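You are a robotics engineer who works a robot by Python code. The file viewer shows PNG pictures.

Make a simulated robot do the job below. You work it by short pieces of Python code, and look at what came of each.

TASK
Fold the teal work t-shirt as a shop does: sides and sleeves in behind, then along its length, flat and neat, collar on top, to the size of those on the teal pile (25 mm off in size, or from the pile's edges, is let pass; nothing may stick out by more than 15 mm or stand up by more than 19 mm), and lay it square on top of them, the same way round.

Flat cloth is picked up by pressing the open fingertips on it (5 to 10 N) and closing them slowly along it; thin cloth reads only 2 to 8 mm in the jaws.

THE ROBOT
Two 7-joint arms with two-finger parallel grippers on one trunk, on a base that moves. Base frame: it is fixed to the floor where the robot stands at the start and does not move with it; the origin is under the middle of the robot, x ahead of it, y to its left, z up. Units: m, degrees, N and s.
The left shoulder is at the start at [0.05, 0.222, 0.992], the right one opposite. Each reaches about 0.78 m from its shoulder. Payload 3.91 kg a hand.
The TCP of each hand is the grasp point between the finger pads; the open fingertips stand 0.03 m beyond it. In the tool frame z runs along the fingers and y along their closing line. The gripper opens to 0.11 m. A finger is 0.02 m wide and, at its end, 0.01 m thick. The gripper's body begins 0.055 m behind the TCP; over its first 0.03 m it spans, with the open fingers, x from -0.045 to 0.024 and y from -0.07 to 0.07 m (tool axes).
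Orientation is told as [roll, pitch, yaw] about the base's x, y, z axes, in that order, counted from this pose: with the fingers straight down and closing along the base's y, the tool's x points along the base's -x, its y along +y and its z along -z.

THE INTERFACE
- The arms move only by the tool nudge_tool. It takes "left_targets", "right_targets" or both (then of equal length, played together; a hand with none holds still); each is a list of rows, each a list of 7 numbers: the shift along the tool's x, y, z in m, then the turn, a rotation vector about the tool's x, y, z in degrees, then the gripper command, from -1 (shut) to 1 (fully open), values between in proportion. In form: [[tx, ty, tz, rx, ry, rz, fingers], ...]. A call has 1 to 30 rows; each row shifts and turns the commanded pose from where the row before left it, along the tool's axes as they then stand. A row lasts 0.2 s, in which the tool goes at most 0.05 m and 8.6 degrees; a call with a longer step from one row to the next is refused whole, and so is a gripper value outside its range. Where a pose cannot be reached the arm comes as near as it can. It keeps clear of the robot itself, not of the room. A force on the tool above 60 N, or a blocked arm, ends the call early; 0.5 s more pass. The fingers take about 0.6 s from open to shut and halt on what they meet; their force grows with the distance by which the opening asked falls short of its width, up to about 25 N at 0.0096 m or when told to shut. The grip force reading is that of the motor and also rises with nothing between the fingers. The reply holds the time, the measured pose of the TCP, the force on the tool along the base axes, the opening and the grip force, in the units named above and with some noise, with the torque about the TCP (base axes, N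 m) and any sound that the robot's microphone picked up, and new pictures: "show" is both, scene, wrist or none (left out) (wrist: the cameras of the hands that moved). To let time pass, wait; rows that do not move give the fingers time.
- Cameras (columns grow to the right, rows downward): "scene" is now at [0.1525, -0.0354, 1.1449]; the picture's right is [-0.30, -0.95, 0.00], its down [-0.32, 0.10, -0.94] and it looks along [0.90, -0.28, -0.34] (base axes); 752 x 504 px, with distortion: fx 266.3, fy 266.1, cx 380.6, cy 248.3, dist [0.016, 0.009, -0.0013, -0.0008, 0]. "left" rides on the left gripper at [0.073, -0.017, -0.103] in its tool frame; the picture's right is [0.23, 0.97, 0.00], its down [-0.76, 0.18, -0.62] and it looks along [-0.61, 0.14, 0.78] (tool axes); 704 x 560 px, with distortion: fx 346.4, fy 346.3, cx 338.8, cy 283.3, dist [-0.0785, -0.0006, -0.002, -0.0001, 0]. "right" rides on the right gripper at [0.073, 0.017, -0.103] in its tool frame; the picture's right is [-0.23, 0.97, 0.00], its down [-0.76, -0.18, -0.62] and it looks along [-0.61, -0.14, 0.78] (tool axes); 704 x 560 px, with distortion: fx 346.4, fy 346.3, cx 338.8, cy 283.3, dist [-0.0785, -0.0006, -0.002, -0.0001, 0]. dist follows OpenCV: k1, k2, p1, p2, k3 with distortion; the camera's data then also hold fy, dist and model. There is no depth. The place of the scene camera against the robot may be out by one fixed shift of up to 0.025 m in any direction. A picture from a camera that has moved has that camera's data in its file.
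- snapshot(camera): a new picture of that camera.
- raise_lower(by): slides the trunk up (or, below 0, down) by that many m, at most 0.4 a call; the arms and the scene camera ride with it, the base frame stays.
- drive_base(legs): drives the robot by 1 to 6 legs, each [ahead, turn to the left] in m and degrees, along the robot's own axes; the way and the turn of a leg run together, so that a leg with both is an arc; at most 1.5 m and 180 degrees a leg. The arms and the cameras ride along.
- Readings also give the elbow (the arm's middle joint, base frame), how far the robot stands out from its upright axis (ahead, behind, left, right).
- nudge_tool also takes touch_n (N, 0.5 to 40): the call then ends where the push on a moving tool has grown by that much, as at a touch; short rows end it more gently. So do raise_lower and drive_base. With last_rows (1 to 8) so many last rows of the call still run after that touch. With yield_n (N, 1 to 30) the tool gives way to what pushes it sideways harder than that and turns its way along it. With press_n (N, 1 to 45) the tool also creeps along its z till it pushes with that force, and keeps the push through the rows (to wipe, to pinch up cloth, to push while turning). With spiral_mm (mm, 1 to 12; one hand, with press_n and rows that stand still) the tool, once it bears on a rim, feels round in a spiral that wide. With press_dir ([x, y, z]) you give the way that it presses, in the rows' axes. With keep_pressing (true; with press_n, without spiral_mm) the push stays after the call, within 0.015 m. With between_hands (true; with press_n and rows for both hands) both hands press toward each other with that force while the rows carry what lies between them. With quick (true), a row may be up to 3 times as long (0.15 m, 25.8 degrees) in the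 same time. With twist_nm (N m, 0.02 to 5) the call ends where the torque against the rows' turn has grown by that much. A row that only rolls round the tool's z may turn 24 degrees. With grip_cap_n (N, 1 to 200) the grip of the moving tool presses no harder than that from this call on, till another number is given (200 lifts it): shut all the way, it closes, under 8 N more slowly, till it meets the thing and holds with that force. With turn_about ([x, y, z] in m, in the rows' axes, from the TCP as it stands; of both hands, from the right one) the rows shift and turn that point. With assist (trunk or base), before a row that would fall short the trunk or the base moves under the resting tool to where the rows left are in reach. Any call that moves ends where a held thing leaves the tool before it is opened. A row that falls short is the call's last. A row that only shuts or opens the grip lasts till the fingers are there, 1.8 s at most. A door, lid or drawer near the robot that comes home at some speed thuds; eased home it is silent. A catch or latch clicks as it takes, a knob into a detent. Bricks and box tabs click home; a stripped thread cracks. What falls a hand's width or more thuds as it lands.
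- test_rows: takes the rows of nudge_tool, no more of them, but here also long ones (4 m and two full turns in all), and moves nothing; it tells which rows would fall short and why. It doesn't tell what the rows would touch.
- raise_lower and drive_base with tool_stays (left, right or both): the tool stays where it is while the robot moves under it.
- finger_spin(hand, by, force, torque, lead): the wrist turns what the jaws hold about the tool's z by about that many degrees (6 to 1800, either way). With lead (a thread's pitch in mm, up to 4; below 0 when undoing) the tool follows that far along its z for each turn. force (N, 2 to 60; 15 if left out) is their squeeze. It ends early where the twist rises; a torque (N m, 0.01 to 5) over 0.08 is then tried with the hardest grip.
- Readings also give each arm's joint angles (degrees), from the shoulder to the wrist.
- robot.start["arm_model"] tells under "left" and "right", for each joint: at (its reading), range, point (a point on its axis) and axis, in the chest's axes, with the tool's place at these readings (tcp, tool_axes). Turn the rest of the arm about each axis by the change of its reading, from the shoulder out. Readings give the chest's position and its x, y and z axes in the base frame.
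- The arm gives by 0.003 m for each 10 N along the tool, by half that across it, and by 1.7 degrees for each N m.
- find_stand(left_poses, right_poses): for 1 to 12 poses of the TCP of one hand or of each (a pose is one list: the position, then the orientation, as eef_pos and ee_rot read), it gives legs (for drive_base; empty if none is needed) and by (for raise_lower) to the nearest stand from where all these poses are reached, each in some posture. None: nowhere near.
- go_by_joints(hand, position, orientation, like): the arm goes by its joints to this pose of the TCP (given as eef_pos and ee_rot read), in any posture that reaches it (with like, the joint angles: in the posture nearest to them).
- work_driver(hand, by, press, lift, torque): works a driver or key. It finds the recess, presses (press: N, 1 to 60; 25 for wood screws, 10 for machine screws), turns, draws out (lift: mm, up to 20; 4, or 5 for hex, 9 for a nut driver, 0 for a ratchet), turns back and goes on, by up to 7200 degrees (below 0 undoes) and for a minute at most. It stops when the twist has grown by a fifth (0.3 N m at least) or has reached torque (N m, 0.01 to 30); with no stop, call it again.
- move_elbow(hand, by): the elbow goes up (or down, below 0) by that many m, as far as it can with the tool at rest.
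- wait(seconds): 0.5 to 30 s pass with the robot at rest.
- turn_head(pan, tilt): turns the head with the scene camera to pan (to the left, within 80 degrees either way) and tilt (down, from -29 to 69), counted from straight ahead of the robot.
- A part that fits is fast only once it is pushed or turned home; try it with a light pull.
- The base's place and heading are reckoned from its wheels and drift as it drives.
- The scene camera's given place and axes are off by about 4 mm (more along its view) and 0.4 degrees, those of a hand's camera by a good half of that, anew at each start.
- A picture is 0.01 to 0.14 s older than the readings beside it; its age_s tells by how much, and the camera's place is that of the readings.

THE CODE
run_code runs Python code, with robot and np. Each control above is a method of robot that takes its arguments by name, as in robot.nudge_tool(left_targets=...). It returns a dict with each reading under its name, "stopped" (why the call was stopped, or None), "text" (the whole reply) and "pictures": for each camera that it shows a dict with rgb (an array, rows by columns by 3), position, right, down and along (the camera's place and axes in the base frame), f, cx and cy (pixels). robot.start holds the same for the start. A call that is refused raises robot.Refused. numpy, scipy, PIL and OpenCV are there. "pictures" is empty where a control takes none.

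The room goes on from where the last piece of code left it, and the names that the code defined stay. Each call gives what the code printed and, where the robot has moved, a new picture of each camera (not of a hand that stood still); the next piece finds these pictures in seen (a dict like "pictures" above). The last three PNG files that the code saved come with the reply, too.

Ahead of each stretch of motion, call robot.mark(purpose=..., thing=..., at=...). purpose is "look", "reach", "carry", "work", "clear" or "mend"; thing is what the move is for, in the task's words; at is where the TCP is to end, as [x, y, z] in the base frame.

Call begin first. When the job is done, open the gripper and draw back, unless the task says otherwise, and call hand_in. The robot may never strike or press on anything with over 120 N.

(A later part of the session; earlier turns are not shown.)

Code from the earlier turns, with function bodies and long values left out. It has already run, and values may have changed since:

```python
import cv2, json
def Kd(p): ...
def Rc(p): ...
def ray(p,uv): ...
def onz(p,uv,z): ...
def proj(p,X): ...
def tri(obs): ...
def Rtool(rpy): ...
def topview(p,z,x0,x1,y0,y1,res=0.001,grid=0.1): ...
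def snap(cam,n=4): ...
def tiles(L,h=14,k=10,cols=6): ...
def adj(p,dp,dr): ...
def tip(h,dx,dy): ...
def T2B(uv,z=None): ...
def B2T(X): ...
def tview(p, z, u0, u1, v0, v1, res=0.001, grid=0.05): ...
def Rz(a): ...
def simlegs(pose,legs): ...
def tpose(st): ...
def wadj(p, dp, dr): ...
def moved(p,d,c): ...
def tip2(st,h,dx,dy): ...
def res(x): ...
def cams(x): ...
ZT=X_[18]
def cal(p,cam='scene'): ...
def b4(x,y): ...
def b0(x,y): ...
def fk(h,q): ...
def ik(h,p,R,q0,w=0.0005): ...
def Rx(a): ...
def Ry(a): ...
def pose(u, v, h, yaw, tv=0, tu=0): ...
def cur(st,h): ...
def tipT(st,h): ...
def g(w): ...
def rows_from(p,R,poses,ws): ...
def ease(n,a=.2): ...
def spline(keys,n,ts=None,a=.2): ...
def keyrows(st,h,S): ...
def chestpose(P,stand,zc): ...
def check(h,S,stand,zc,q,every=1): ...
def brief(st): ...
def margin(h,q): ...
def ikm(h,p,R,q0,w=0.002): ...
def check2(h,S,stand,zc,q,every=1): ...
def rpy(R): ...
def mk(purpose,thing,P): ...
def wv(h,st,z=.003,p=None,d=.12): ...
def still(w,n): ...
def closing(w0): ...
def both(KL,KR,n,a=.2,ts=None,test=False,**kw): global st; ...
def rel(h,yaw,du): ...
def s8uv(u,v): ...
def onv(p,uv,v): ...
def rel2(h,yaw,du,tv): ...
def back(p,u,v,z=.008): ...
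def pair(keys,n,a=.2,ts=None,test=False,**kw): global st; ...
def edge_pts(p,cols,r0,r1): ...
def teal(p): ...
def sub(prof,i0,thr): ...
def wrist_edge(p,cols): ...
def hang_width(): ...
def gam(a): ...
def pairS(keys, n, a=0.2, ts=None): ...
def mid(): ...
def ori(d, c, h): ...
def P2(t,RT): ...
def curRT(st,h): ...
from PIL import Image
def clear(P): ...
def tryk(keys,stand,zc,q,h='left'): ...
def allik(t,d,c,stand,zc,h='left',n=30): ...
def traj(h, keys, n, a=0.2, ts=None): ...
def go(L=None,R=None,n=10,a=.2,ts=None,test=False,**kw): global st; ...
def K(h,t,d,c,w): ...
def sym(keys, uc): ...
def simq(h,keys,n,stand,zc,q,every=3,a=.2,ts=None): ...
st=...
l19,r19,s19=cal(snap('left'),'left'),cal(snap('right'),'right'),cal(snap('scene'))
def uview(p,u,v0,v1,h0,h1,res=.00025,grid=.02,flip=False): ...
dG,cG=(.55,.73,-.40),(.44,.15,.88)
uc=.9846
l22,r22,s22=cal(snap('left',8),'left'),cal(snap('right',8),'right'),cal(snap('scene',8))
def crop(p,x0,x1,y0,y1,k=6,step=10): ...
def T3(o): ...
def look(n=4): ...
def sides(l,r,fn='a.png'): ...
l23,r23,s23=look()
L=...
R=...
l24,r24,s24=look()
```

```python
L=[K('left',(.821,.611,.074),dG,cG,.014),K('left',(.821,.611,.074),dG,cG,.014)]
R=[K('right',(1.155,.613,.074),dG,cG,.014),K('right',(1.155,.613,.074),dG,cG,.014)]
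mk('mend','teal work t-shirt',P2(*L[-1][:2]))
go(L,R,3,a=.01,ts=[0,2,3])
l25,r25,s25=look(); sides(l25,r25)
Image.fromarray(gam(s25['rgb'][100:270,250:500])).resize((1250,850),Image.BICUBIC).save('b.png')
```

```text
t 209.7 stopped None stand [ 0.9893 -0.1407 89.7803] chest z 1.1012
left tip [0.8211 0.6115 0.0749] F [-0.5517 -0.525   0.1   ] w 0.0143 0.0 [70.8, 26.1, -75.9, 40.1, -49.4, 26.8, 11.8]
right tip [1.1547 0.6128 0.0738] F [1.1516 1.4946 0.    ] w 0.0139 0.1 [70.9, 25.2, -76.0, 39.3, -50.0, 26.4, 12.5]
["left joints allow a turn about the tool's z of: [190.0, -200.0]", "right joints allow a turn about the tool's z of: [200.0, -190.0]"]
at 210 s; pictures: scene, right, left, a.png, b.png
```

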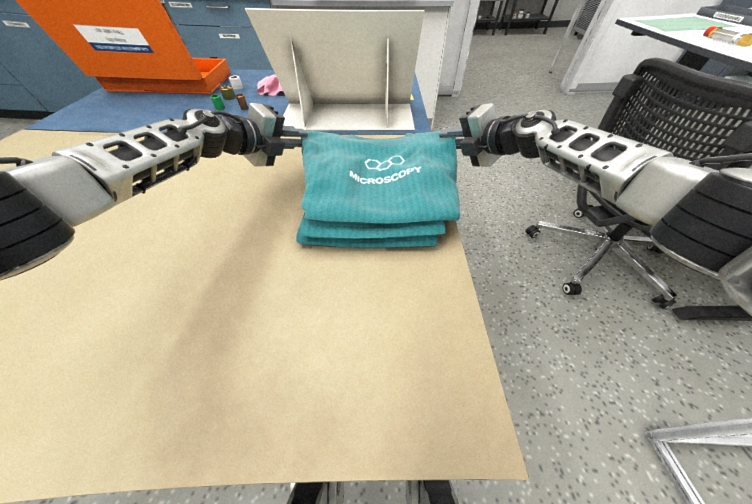

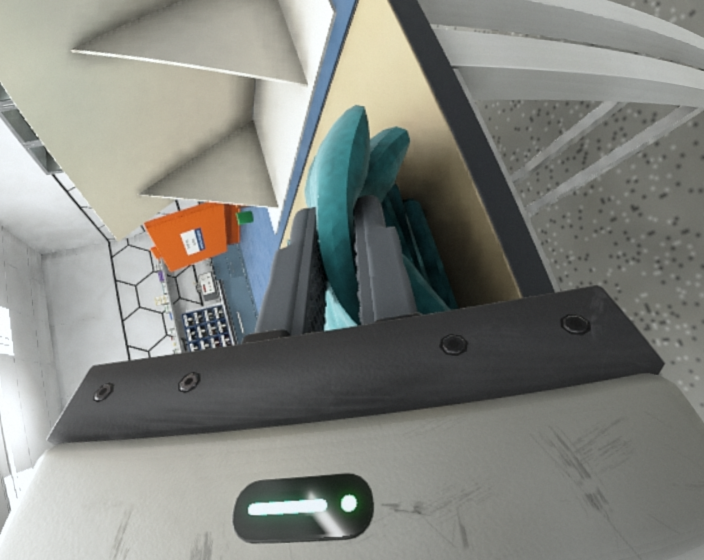

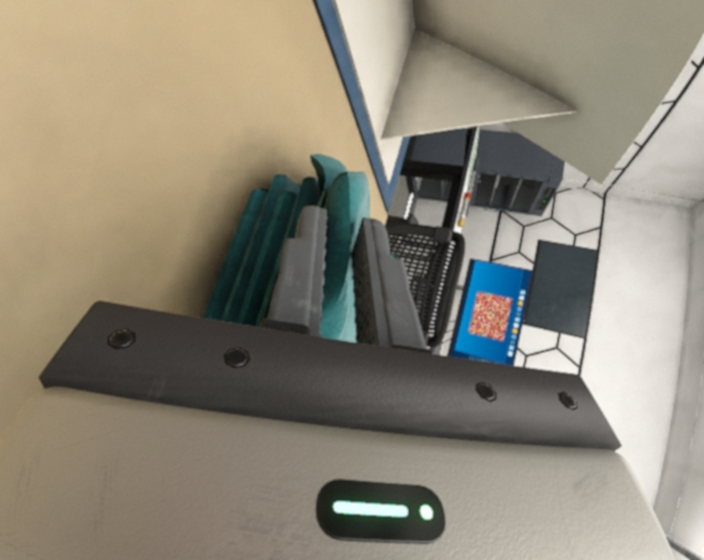

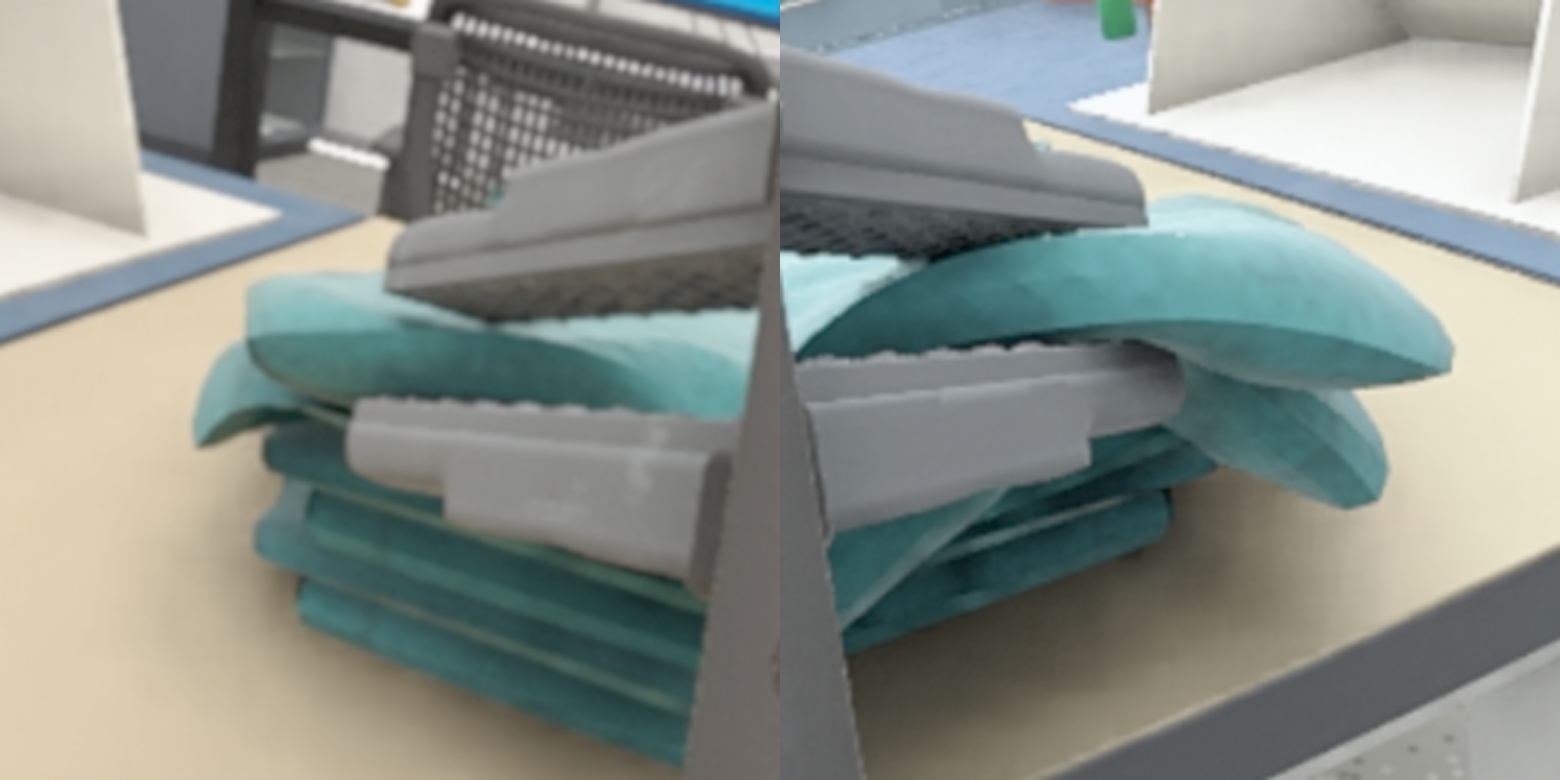

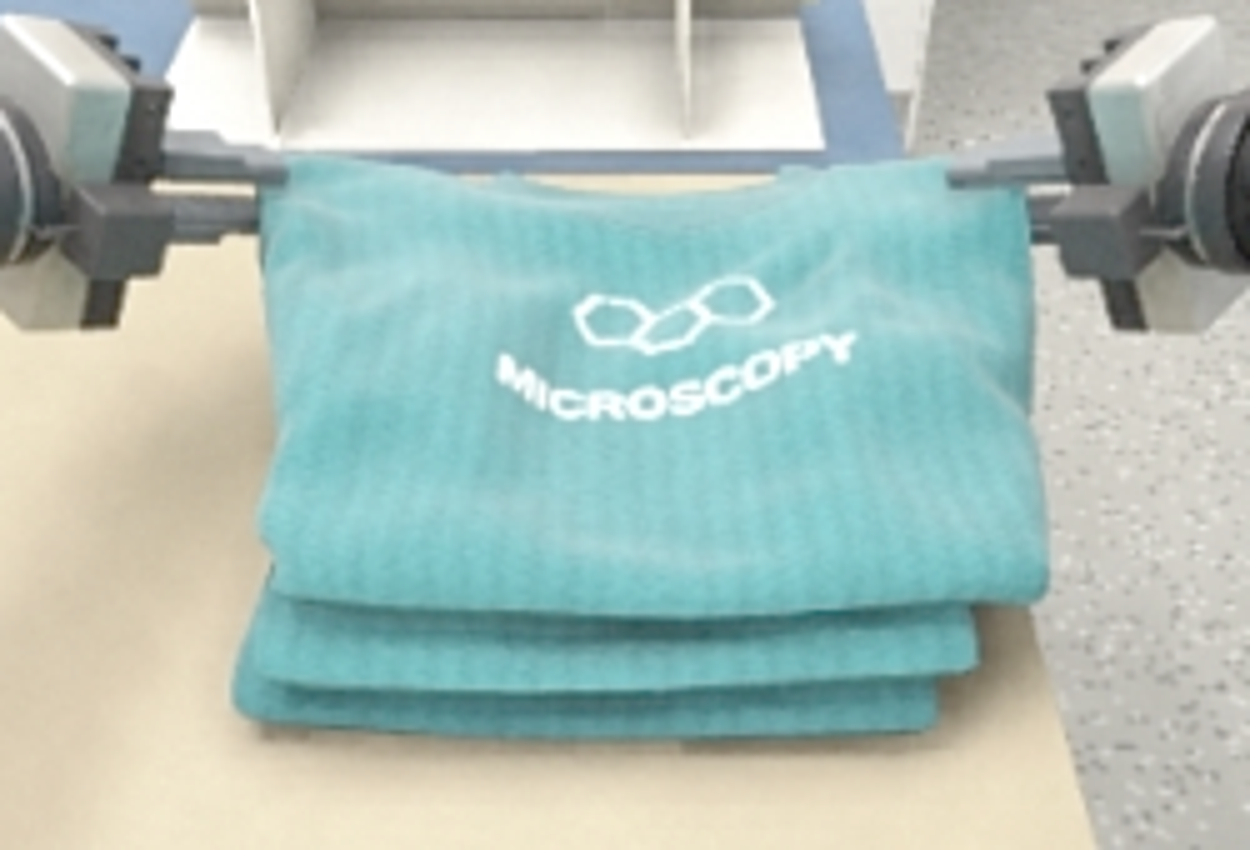

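```python
L=[K('left',(.823,.612,.078),dG,cG,.014),K('left',(.828,.614,.079),dG,cG,.014),K('left',(.829,.615,.077),dG,cG,0),K('left',(.829,.615,.077),dG,cG,0)]
R=[K('right',(1.158,.612,.075),dG,cG,.014),K('right',(1.162,.612,.077),dG,cG,.014),K('right',(1.162,.612,.077),dG,cG,.014),K('right',(1.162,.612,.077),dG,cG,.014)]
mk('mend','teal work t-shirt',P2(*L[-1][:2]))
go(L,R,6,a=.01,ts=[0,1,3,4,6])
l26,r26,s26=look(); sides(l26,r26)
Image.fromarray(gam(s26['rgb'][100:270,250:500])).resize((1250,850),Image.BICUBIC).save('b.png')
```

```text
t 211.7 stopped None stand [ 0.9893 -0.1407 89.7803] chest z 1.1012
left tip [0.8285 0.6142 0.0767] F [-0.8971 -2.4668  1.1   ] w 0.004 7.3 [71.8, 25.2, -77.6, 39.8, -50.2, 25.9, 14.4]
right tip [1.1621 0.612  0.0769] F [-0.15   0.691  0.4  ] w 0.0139 0.0 [70.9, 25.9, -75.1, 39.0, -49.5, 28.0, 11.3]
["left joints allow a turn about the tool's z of: [190.0, -200.0]", "right joints allow a turn about the tool's z of: [200.0, -190.0]"]
at 212 s; pictures: scene, right, left, a.png, b.png
```

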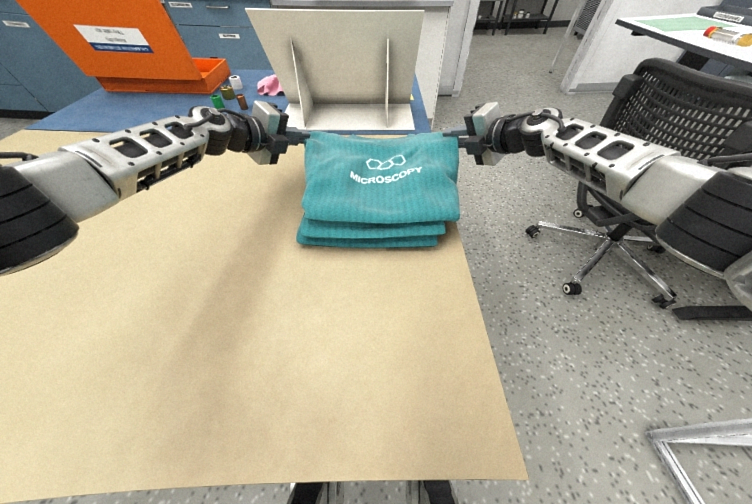

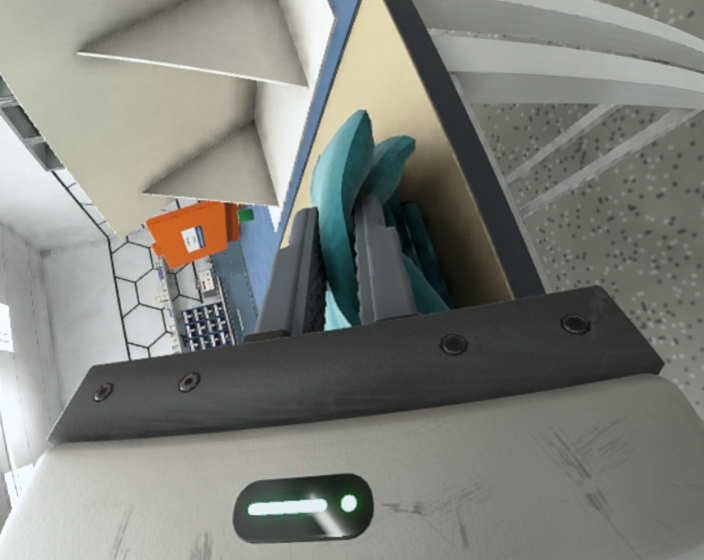

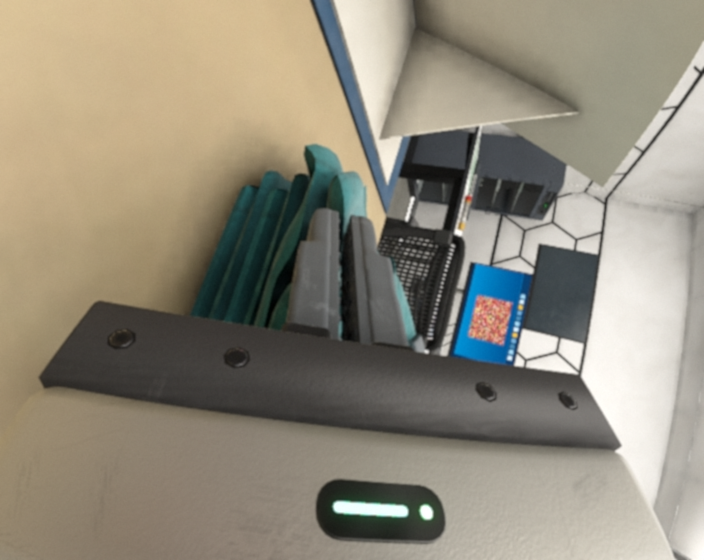

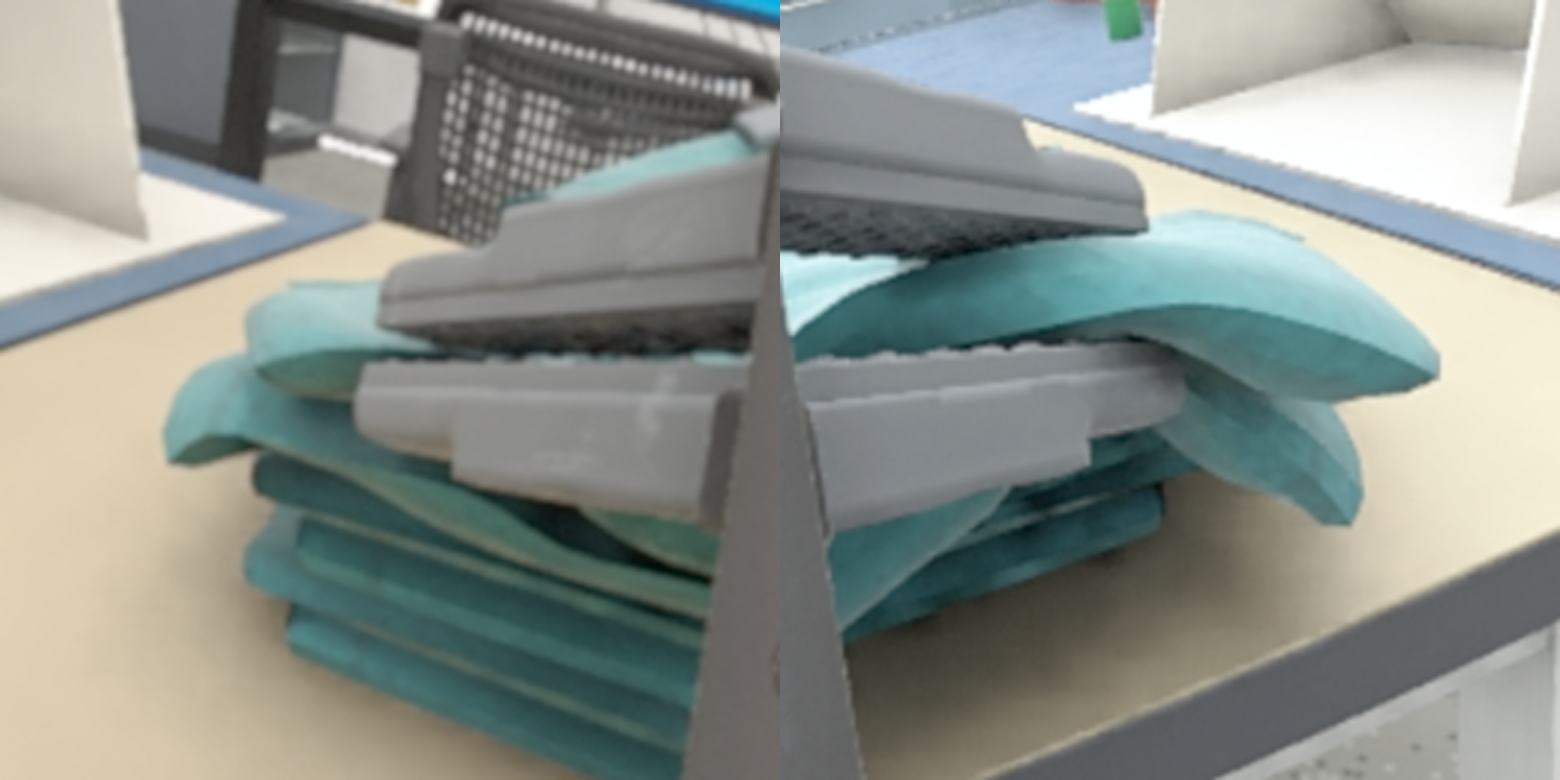

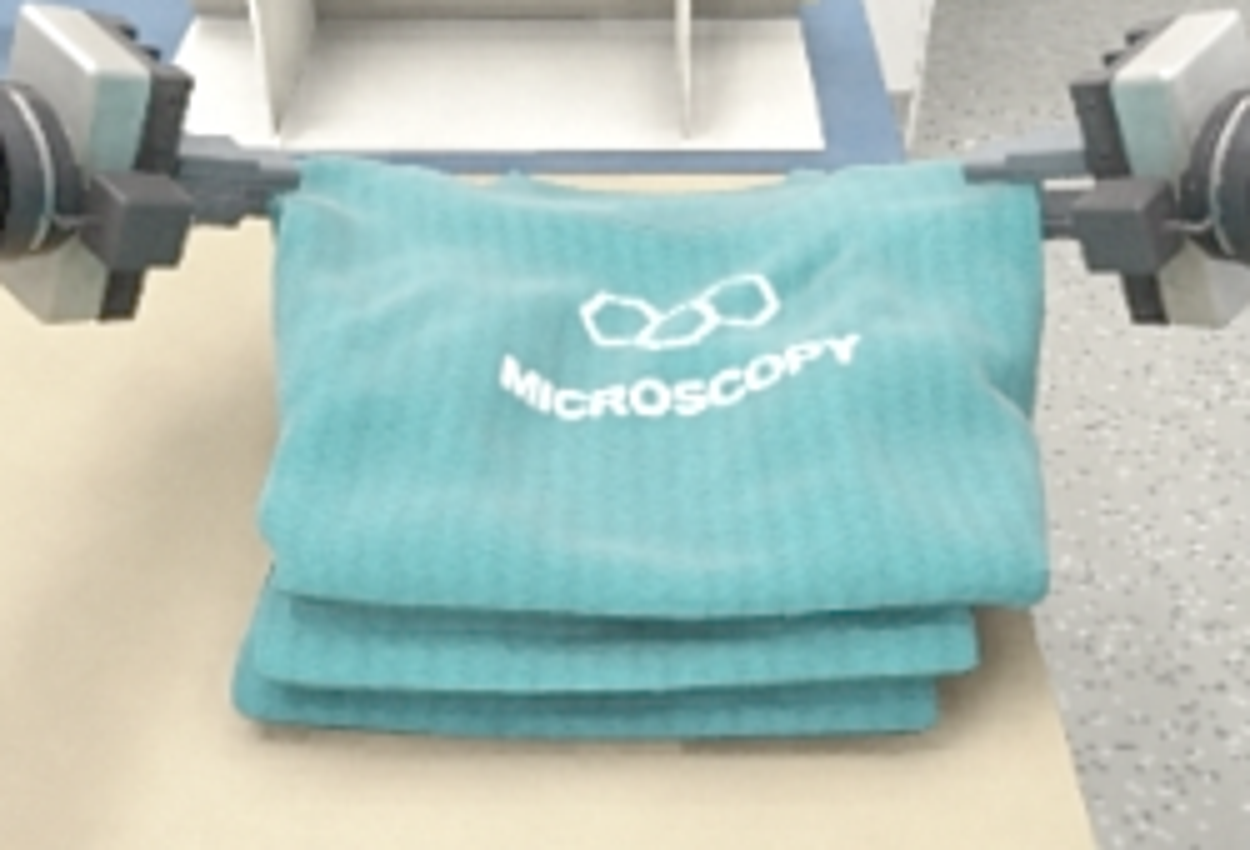

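```python
R=[K('right',(1.170,.611,.082),dG,cG,.014),K('right',(1.170,.611,.082),dG,cG,.014)]
mk('mend','teal work t-shirt',P2(*R[-1][:2]))
go(None,R,3,a=.01,ts=[0,2,3])
l27,r27,s27=look(); sides(l27,r27)
Image.fromarray(gam(s27['rgb'][100:270,250:500])).resize((1250,850),Image.BICUBIC).save('b.png')
```

```text
t 212.9 stopped None stand [ 0.9893 -0.1407 89.7803] chest z 1.1012
left tip [0.8287 0.6141 0.0767] F [-1.1998 -1.9392  0.5   ] w 0.004 7.1 [71.8, 25.2, -77.7, 39.8, -50.2, 25.9, 14.4]
right tip [1.1696 0.6111 0.0828] F [ 0.442  -0.9026  2.7   ] w 0.0139 0.1 [71.5, 27.3, -75.6, 40.2, -49.6, 28.2, 12.7]
["right joints allow a turn about the tool's z of: [200.0, -190.0]"]
at 213 s; pictures: scene, right, a.png, b.png
```

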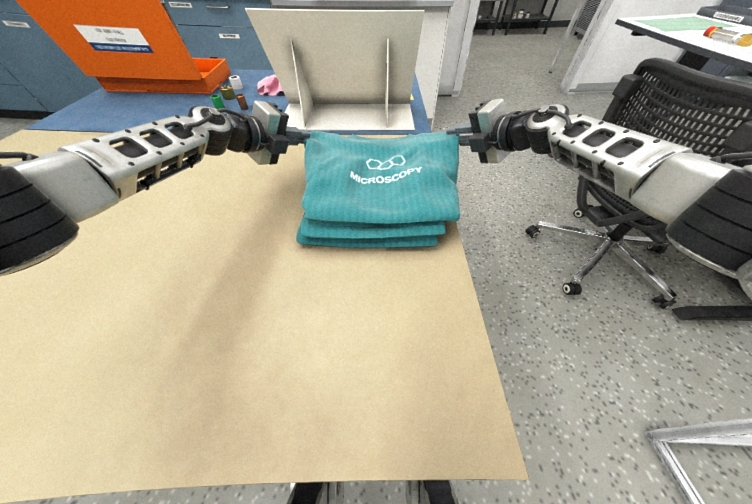

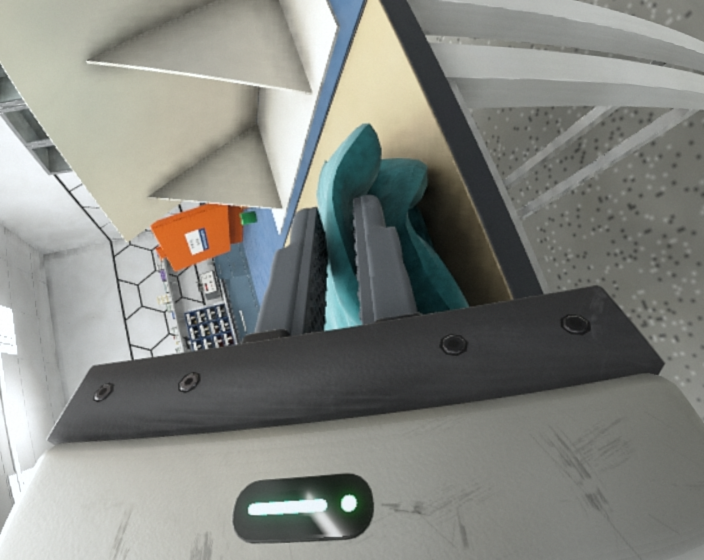

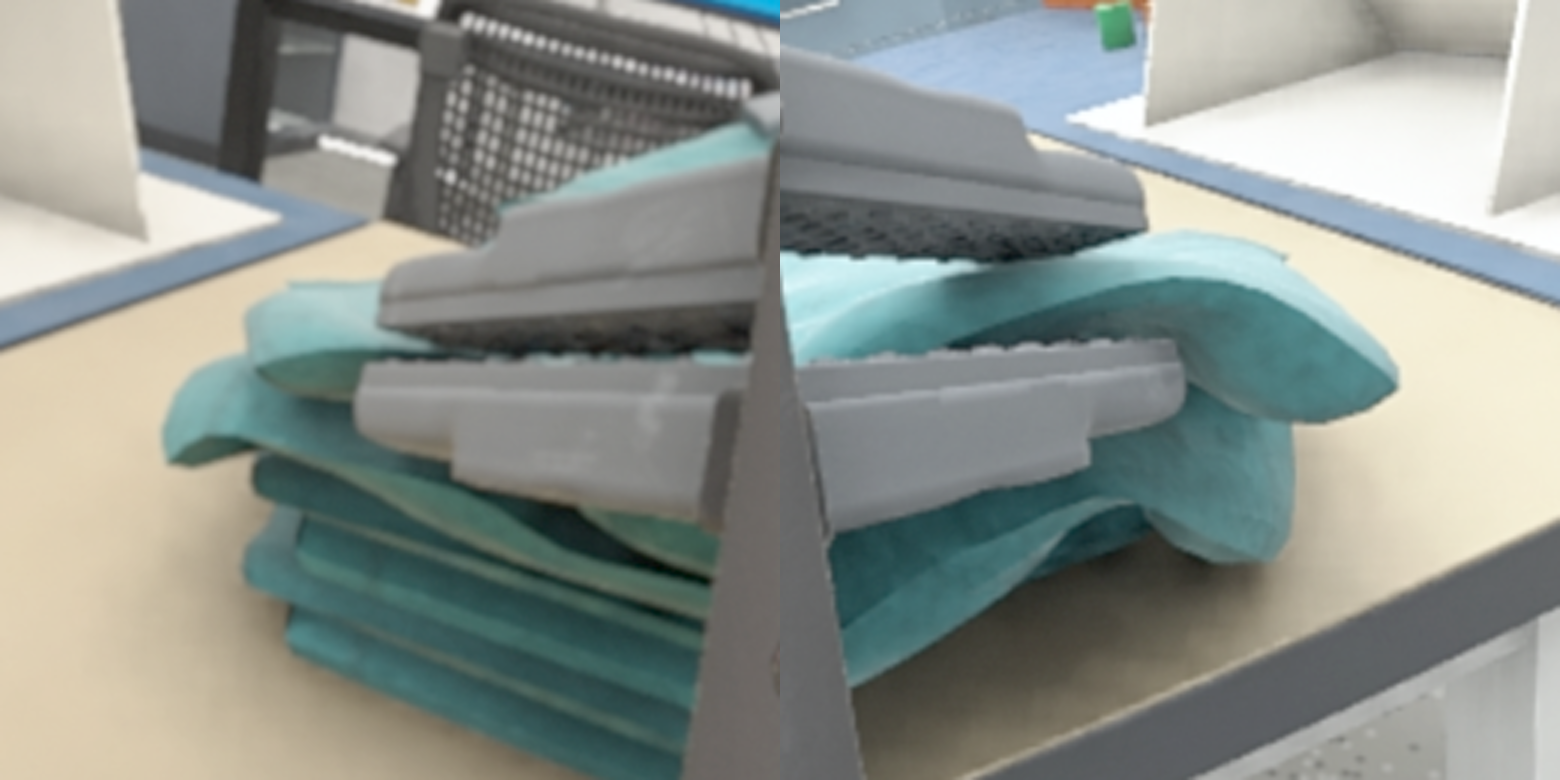

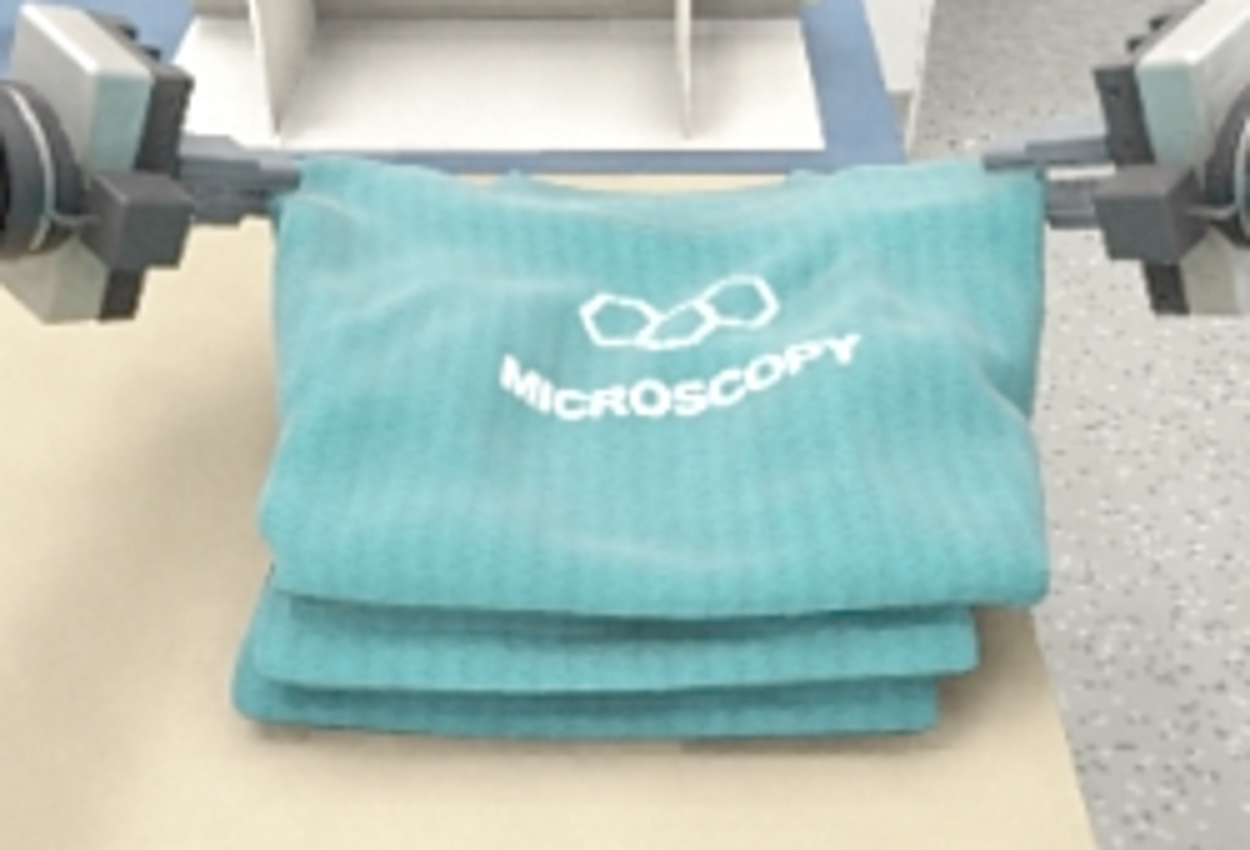

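```python
R=[K('right',(1.159,.614,.082),dG,cG,.014),K('right',(1.157,.615,.080),dG,cG,0),K('right',(1.157,.615,.080),dG,cG,0)]
mk('mend','teal work t-shirt',P2(*R[-1][:2]))
go(None,R,5,a=.01,ts=[0,2,3,5])
l28,r28,s28=look(); sides(l28,r28)
```

```text
t 214.4 stopped None stand [ 0.9893 -0.1407 89.7803] chest z 1.1012
left tip [0.8287 0.6141 0.0768] F [-1.1301 -2.1267  0.5   ] w 0.004 7.5 [71.8, 25.2, -77.7, 39.8, -50.2, 25.9, 14.4]
right tip [1.1575 0.6149 0.0798] F [2.4828 0.4957 2.4   ] w 0.004 25.4 [71.5, 25.1, -75.7, 38.4, -49.9, 27.5, 12.3]
["right joints allow a turn about the tool's z of: [200.0, -190.0]"]
at 215 s; pictures: scene, right, a.png
```

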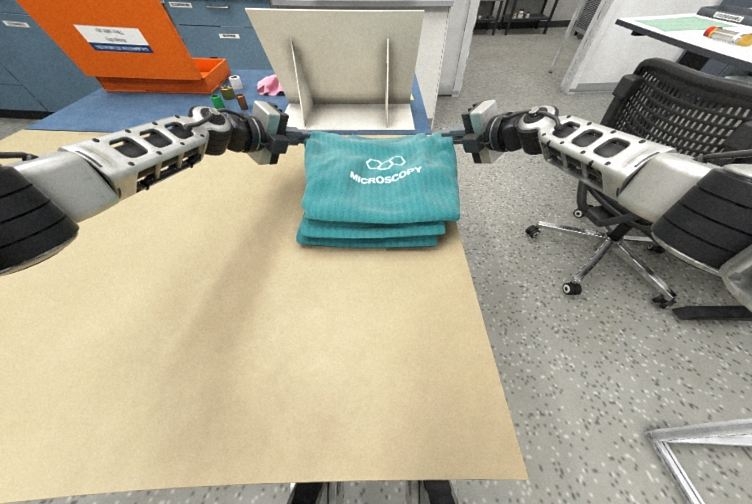

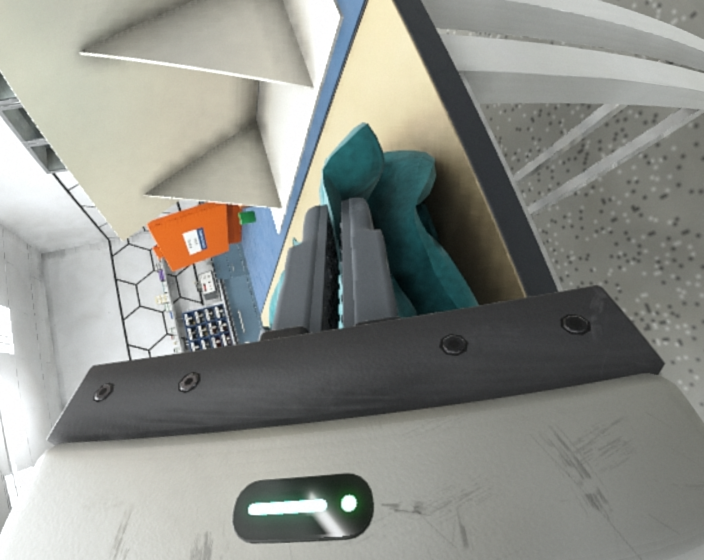

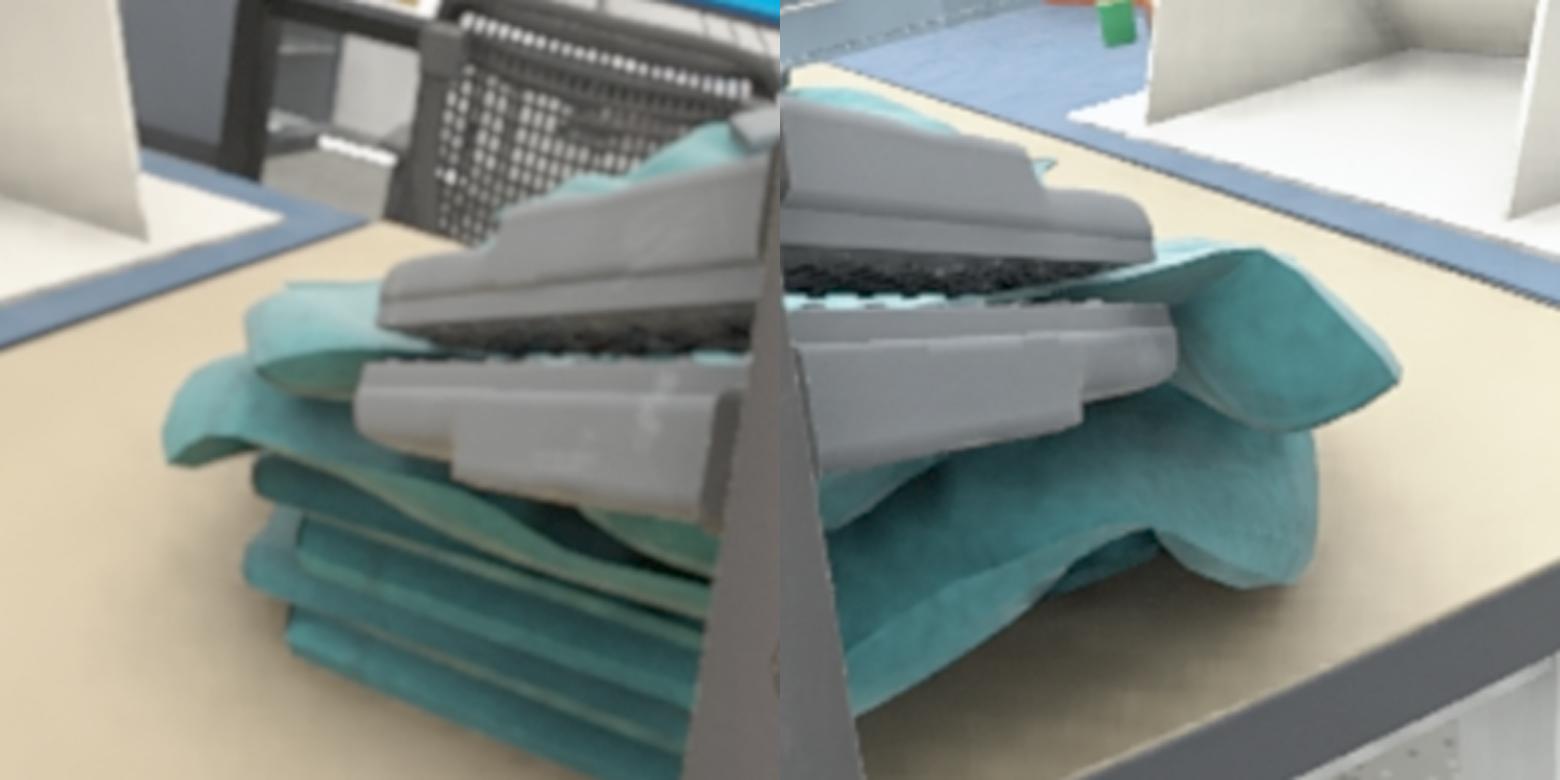

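```python
uc=.988
L,R=sym([(.161,.59,.135,(.62,.66,-.42),(.55,-.3,.75),0),(.159,.51,.205,(.77,.47,-.42),(.55,-.72,.35),0),(.157,.40,.24,(.85,.3,-.4),(.3,-.95,0),0)],uc)
mk('mend','teal work t-shirt',P2(*L[-1][:2]))
go(L,R,18)
l29,r29,s29=look()
```

```text
t 218.7 stopped None stand [ 0.9893 -0.1407 89.7803] chest z 1.1018
left tip [0.8311 0.4    0.2387] F [-0.7874 -1.0393  0.6   ] w 0.004 6.6 [73.5, 58.1, -62.3, 89.7, -50.6, 55.3, -53.2]
right tip [1.1457 0.4003 0.2394] F [0.5114 2.6436 1.1   ] w 0.004 25.0 [74.0, 57.3, -62.3, 89.2, -51.1, 56.0, -52.6]
["left joints allow a turn about the tool's z of: [120.0, -270.0]", "right joints allow a turn about the tool's z of: [270.0, -130.0]"]
at 220 s; pictures: scene, right, left
```

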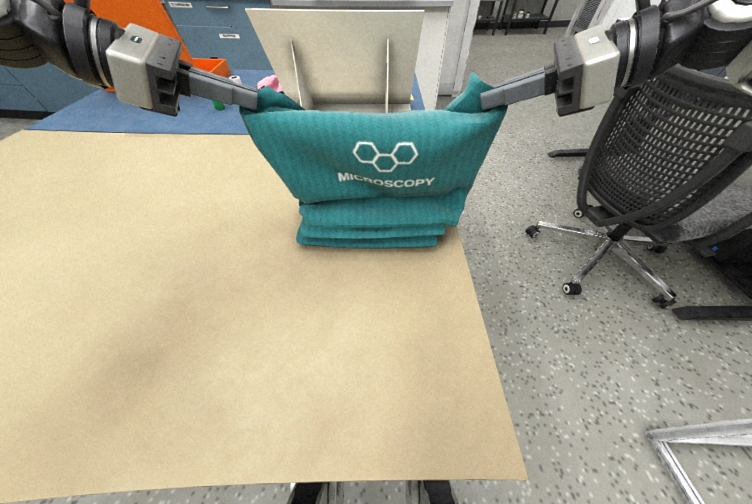

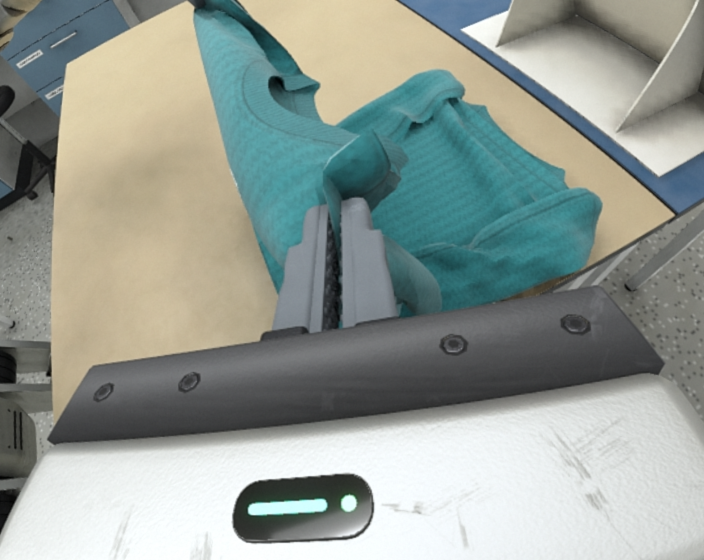

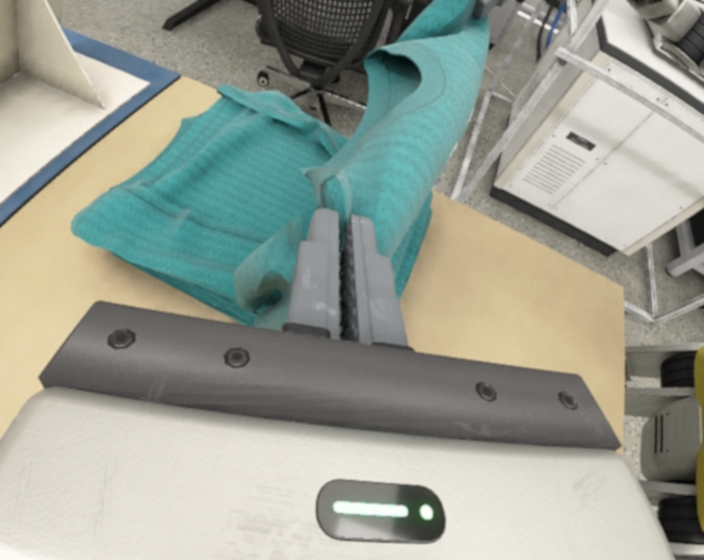

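```python
mk('mend','teal work t-shirt',P2(np.array([.831,.22,.24]),curRT(st,'left')))
st=robot.drive_base(legs=[[-0.18,0]]); brief(st)
uc=.983
L,R=sym([(.157,.165,.19,(.85,.15,-.48),(-.05,-.95,-.3),0),(.157,.115,.115,(.8,0,-.58),(-.4,-.7,-.55),0),(.158,.085,.035,(.76,-.1,-.63),(-.63,-.15,-.75),0)],uc)
print(go(L,R,18,test=True))
l30,r30,s30=look()
```

```text
t 221.5 stopped None stand [ 0.9887 -0.3271 89.6803] chest z 1.1018
left tip [0.833  0.2181 0.2388] F [-0.5195 -1.4731  1.8   ] w 0.004 6.9 [73.5, 58.1, -62.3, 89.7, -50.6, 55.3, -53.2]
right tip [1.147  0.2172 0.2399] F [-0.1956  1.1008  2.    ] w 0.004 25.3 [73.8, 57.4, -62.2, 89.5, -51.2, 55.6, -52.7]
left_targets max step 0.017 6.7
right_targets max step 0.017 6.7
every row is in reach
at 223 s; pictures: scene, right, left
```

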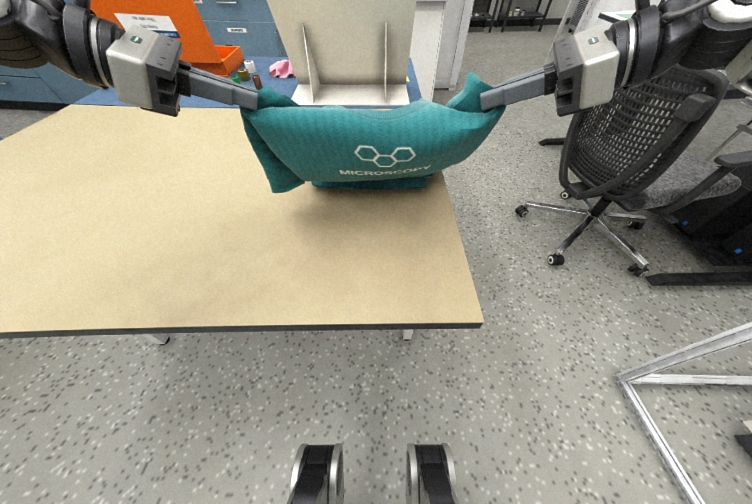

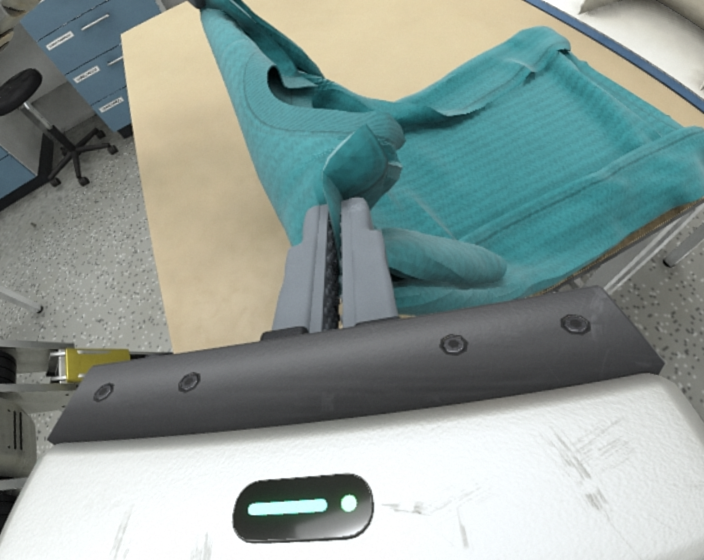

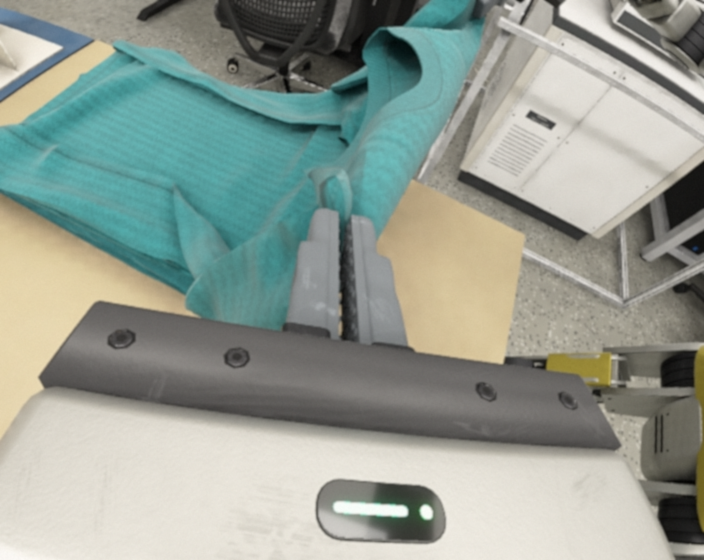

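```python
L,R=sym([(.157,.16,.19,(.85,.15,-.48),(-.05,-.95,-.3),0),(.157,.11,.115,(.8,0,-.58),(-.4,-.7,-.55),0),(.158,.08,.032,(.76,-.1,-.63),(-.63,-.15,-.75),0)],uc)
mk('mend','teal work t-shirt',P2(*L[-1][:2]))
go(L,R,18)
l31,r31,s31=look()
Image.fromarray(gam(tview(s31,ZT+.03,.7,1.27,-.05,.75,.0007))).save('a.png')
Image.fromarray(gam(s31['rgb'][90:350,230:530])).resize((1200,1040),Image.BICUBIC).save('b.png')
```

```text
t 227.1 stopped None stand [ 0.9872 -0.3267 89.5803] chest z 1.1023
left tip [0.8253 0.0797 0.0316] F [0.9963 0.4768 2.1   ] w 0.0037 7.2 [48.4, 61.2, -60.9, 98.3, -60.5, 66.8, -153.7]
right tip [1.1403 0.0795 0.032 ] F [1.2561 1.2134 2.3   ] w 0.004 24.8 [48.8, 59.0, -61.0, 98.8, -62.3, 66.1, -151.6]
["left joints allow a turn about the tool's z of: [20.0, -340.0]", "right joints allow a turn about the tool's z of: [360.0, -20.0]"]
at 227 s; pictures: scene, right, left, a.png, b.png
```

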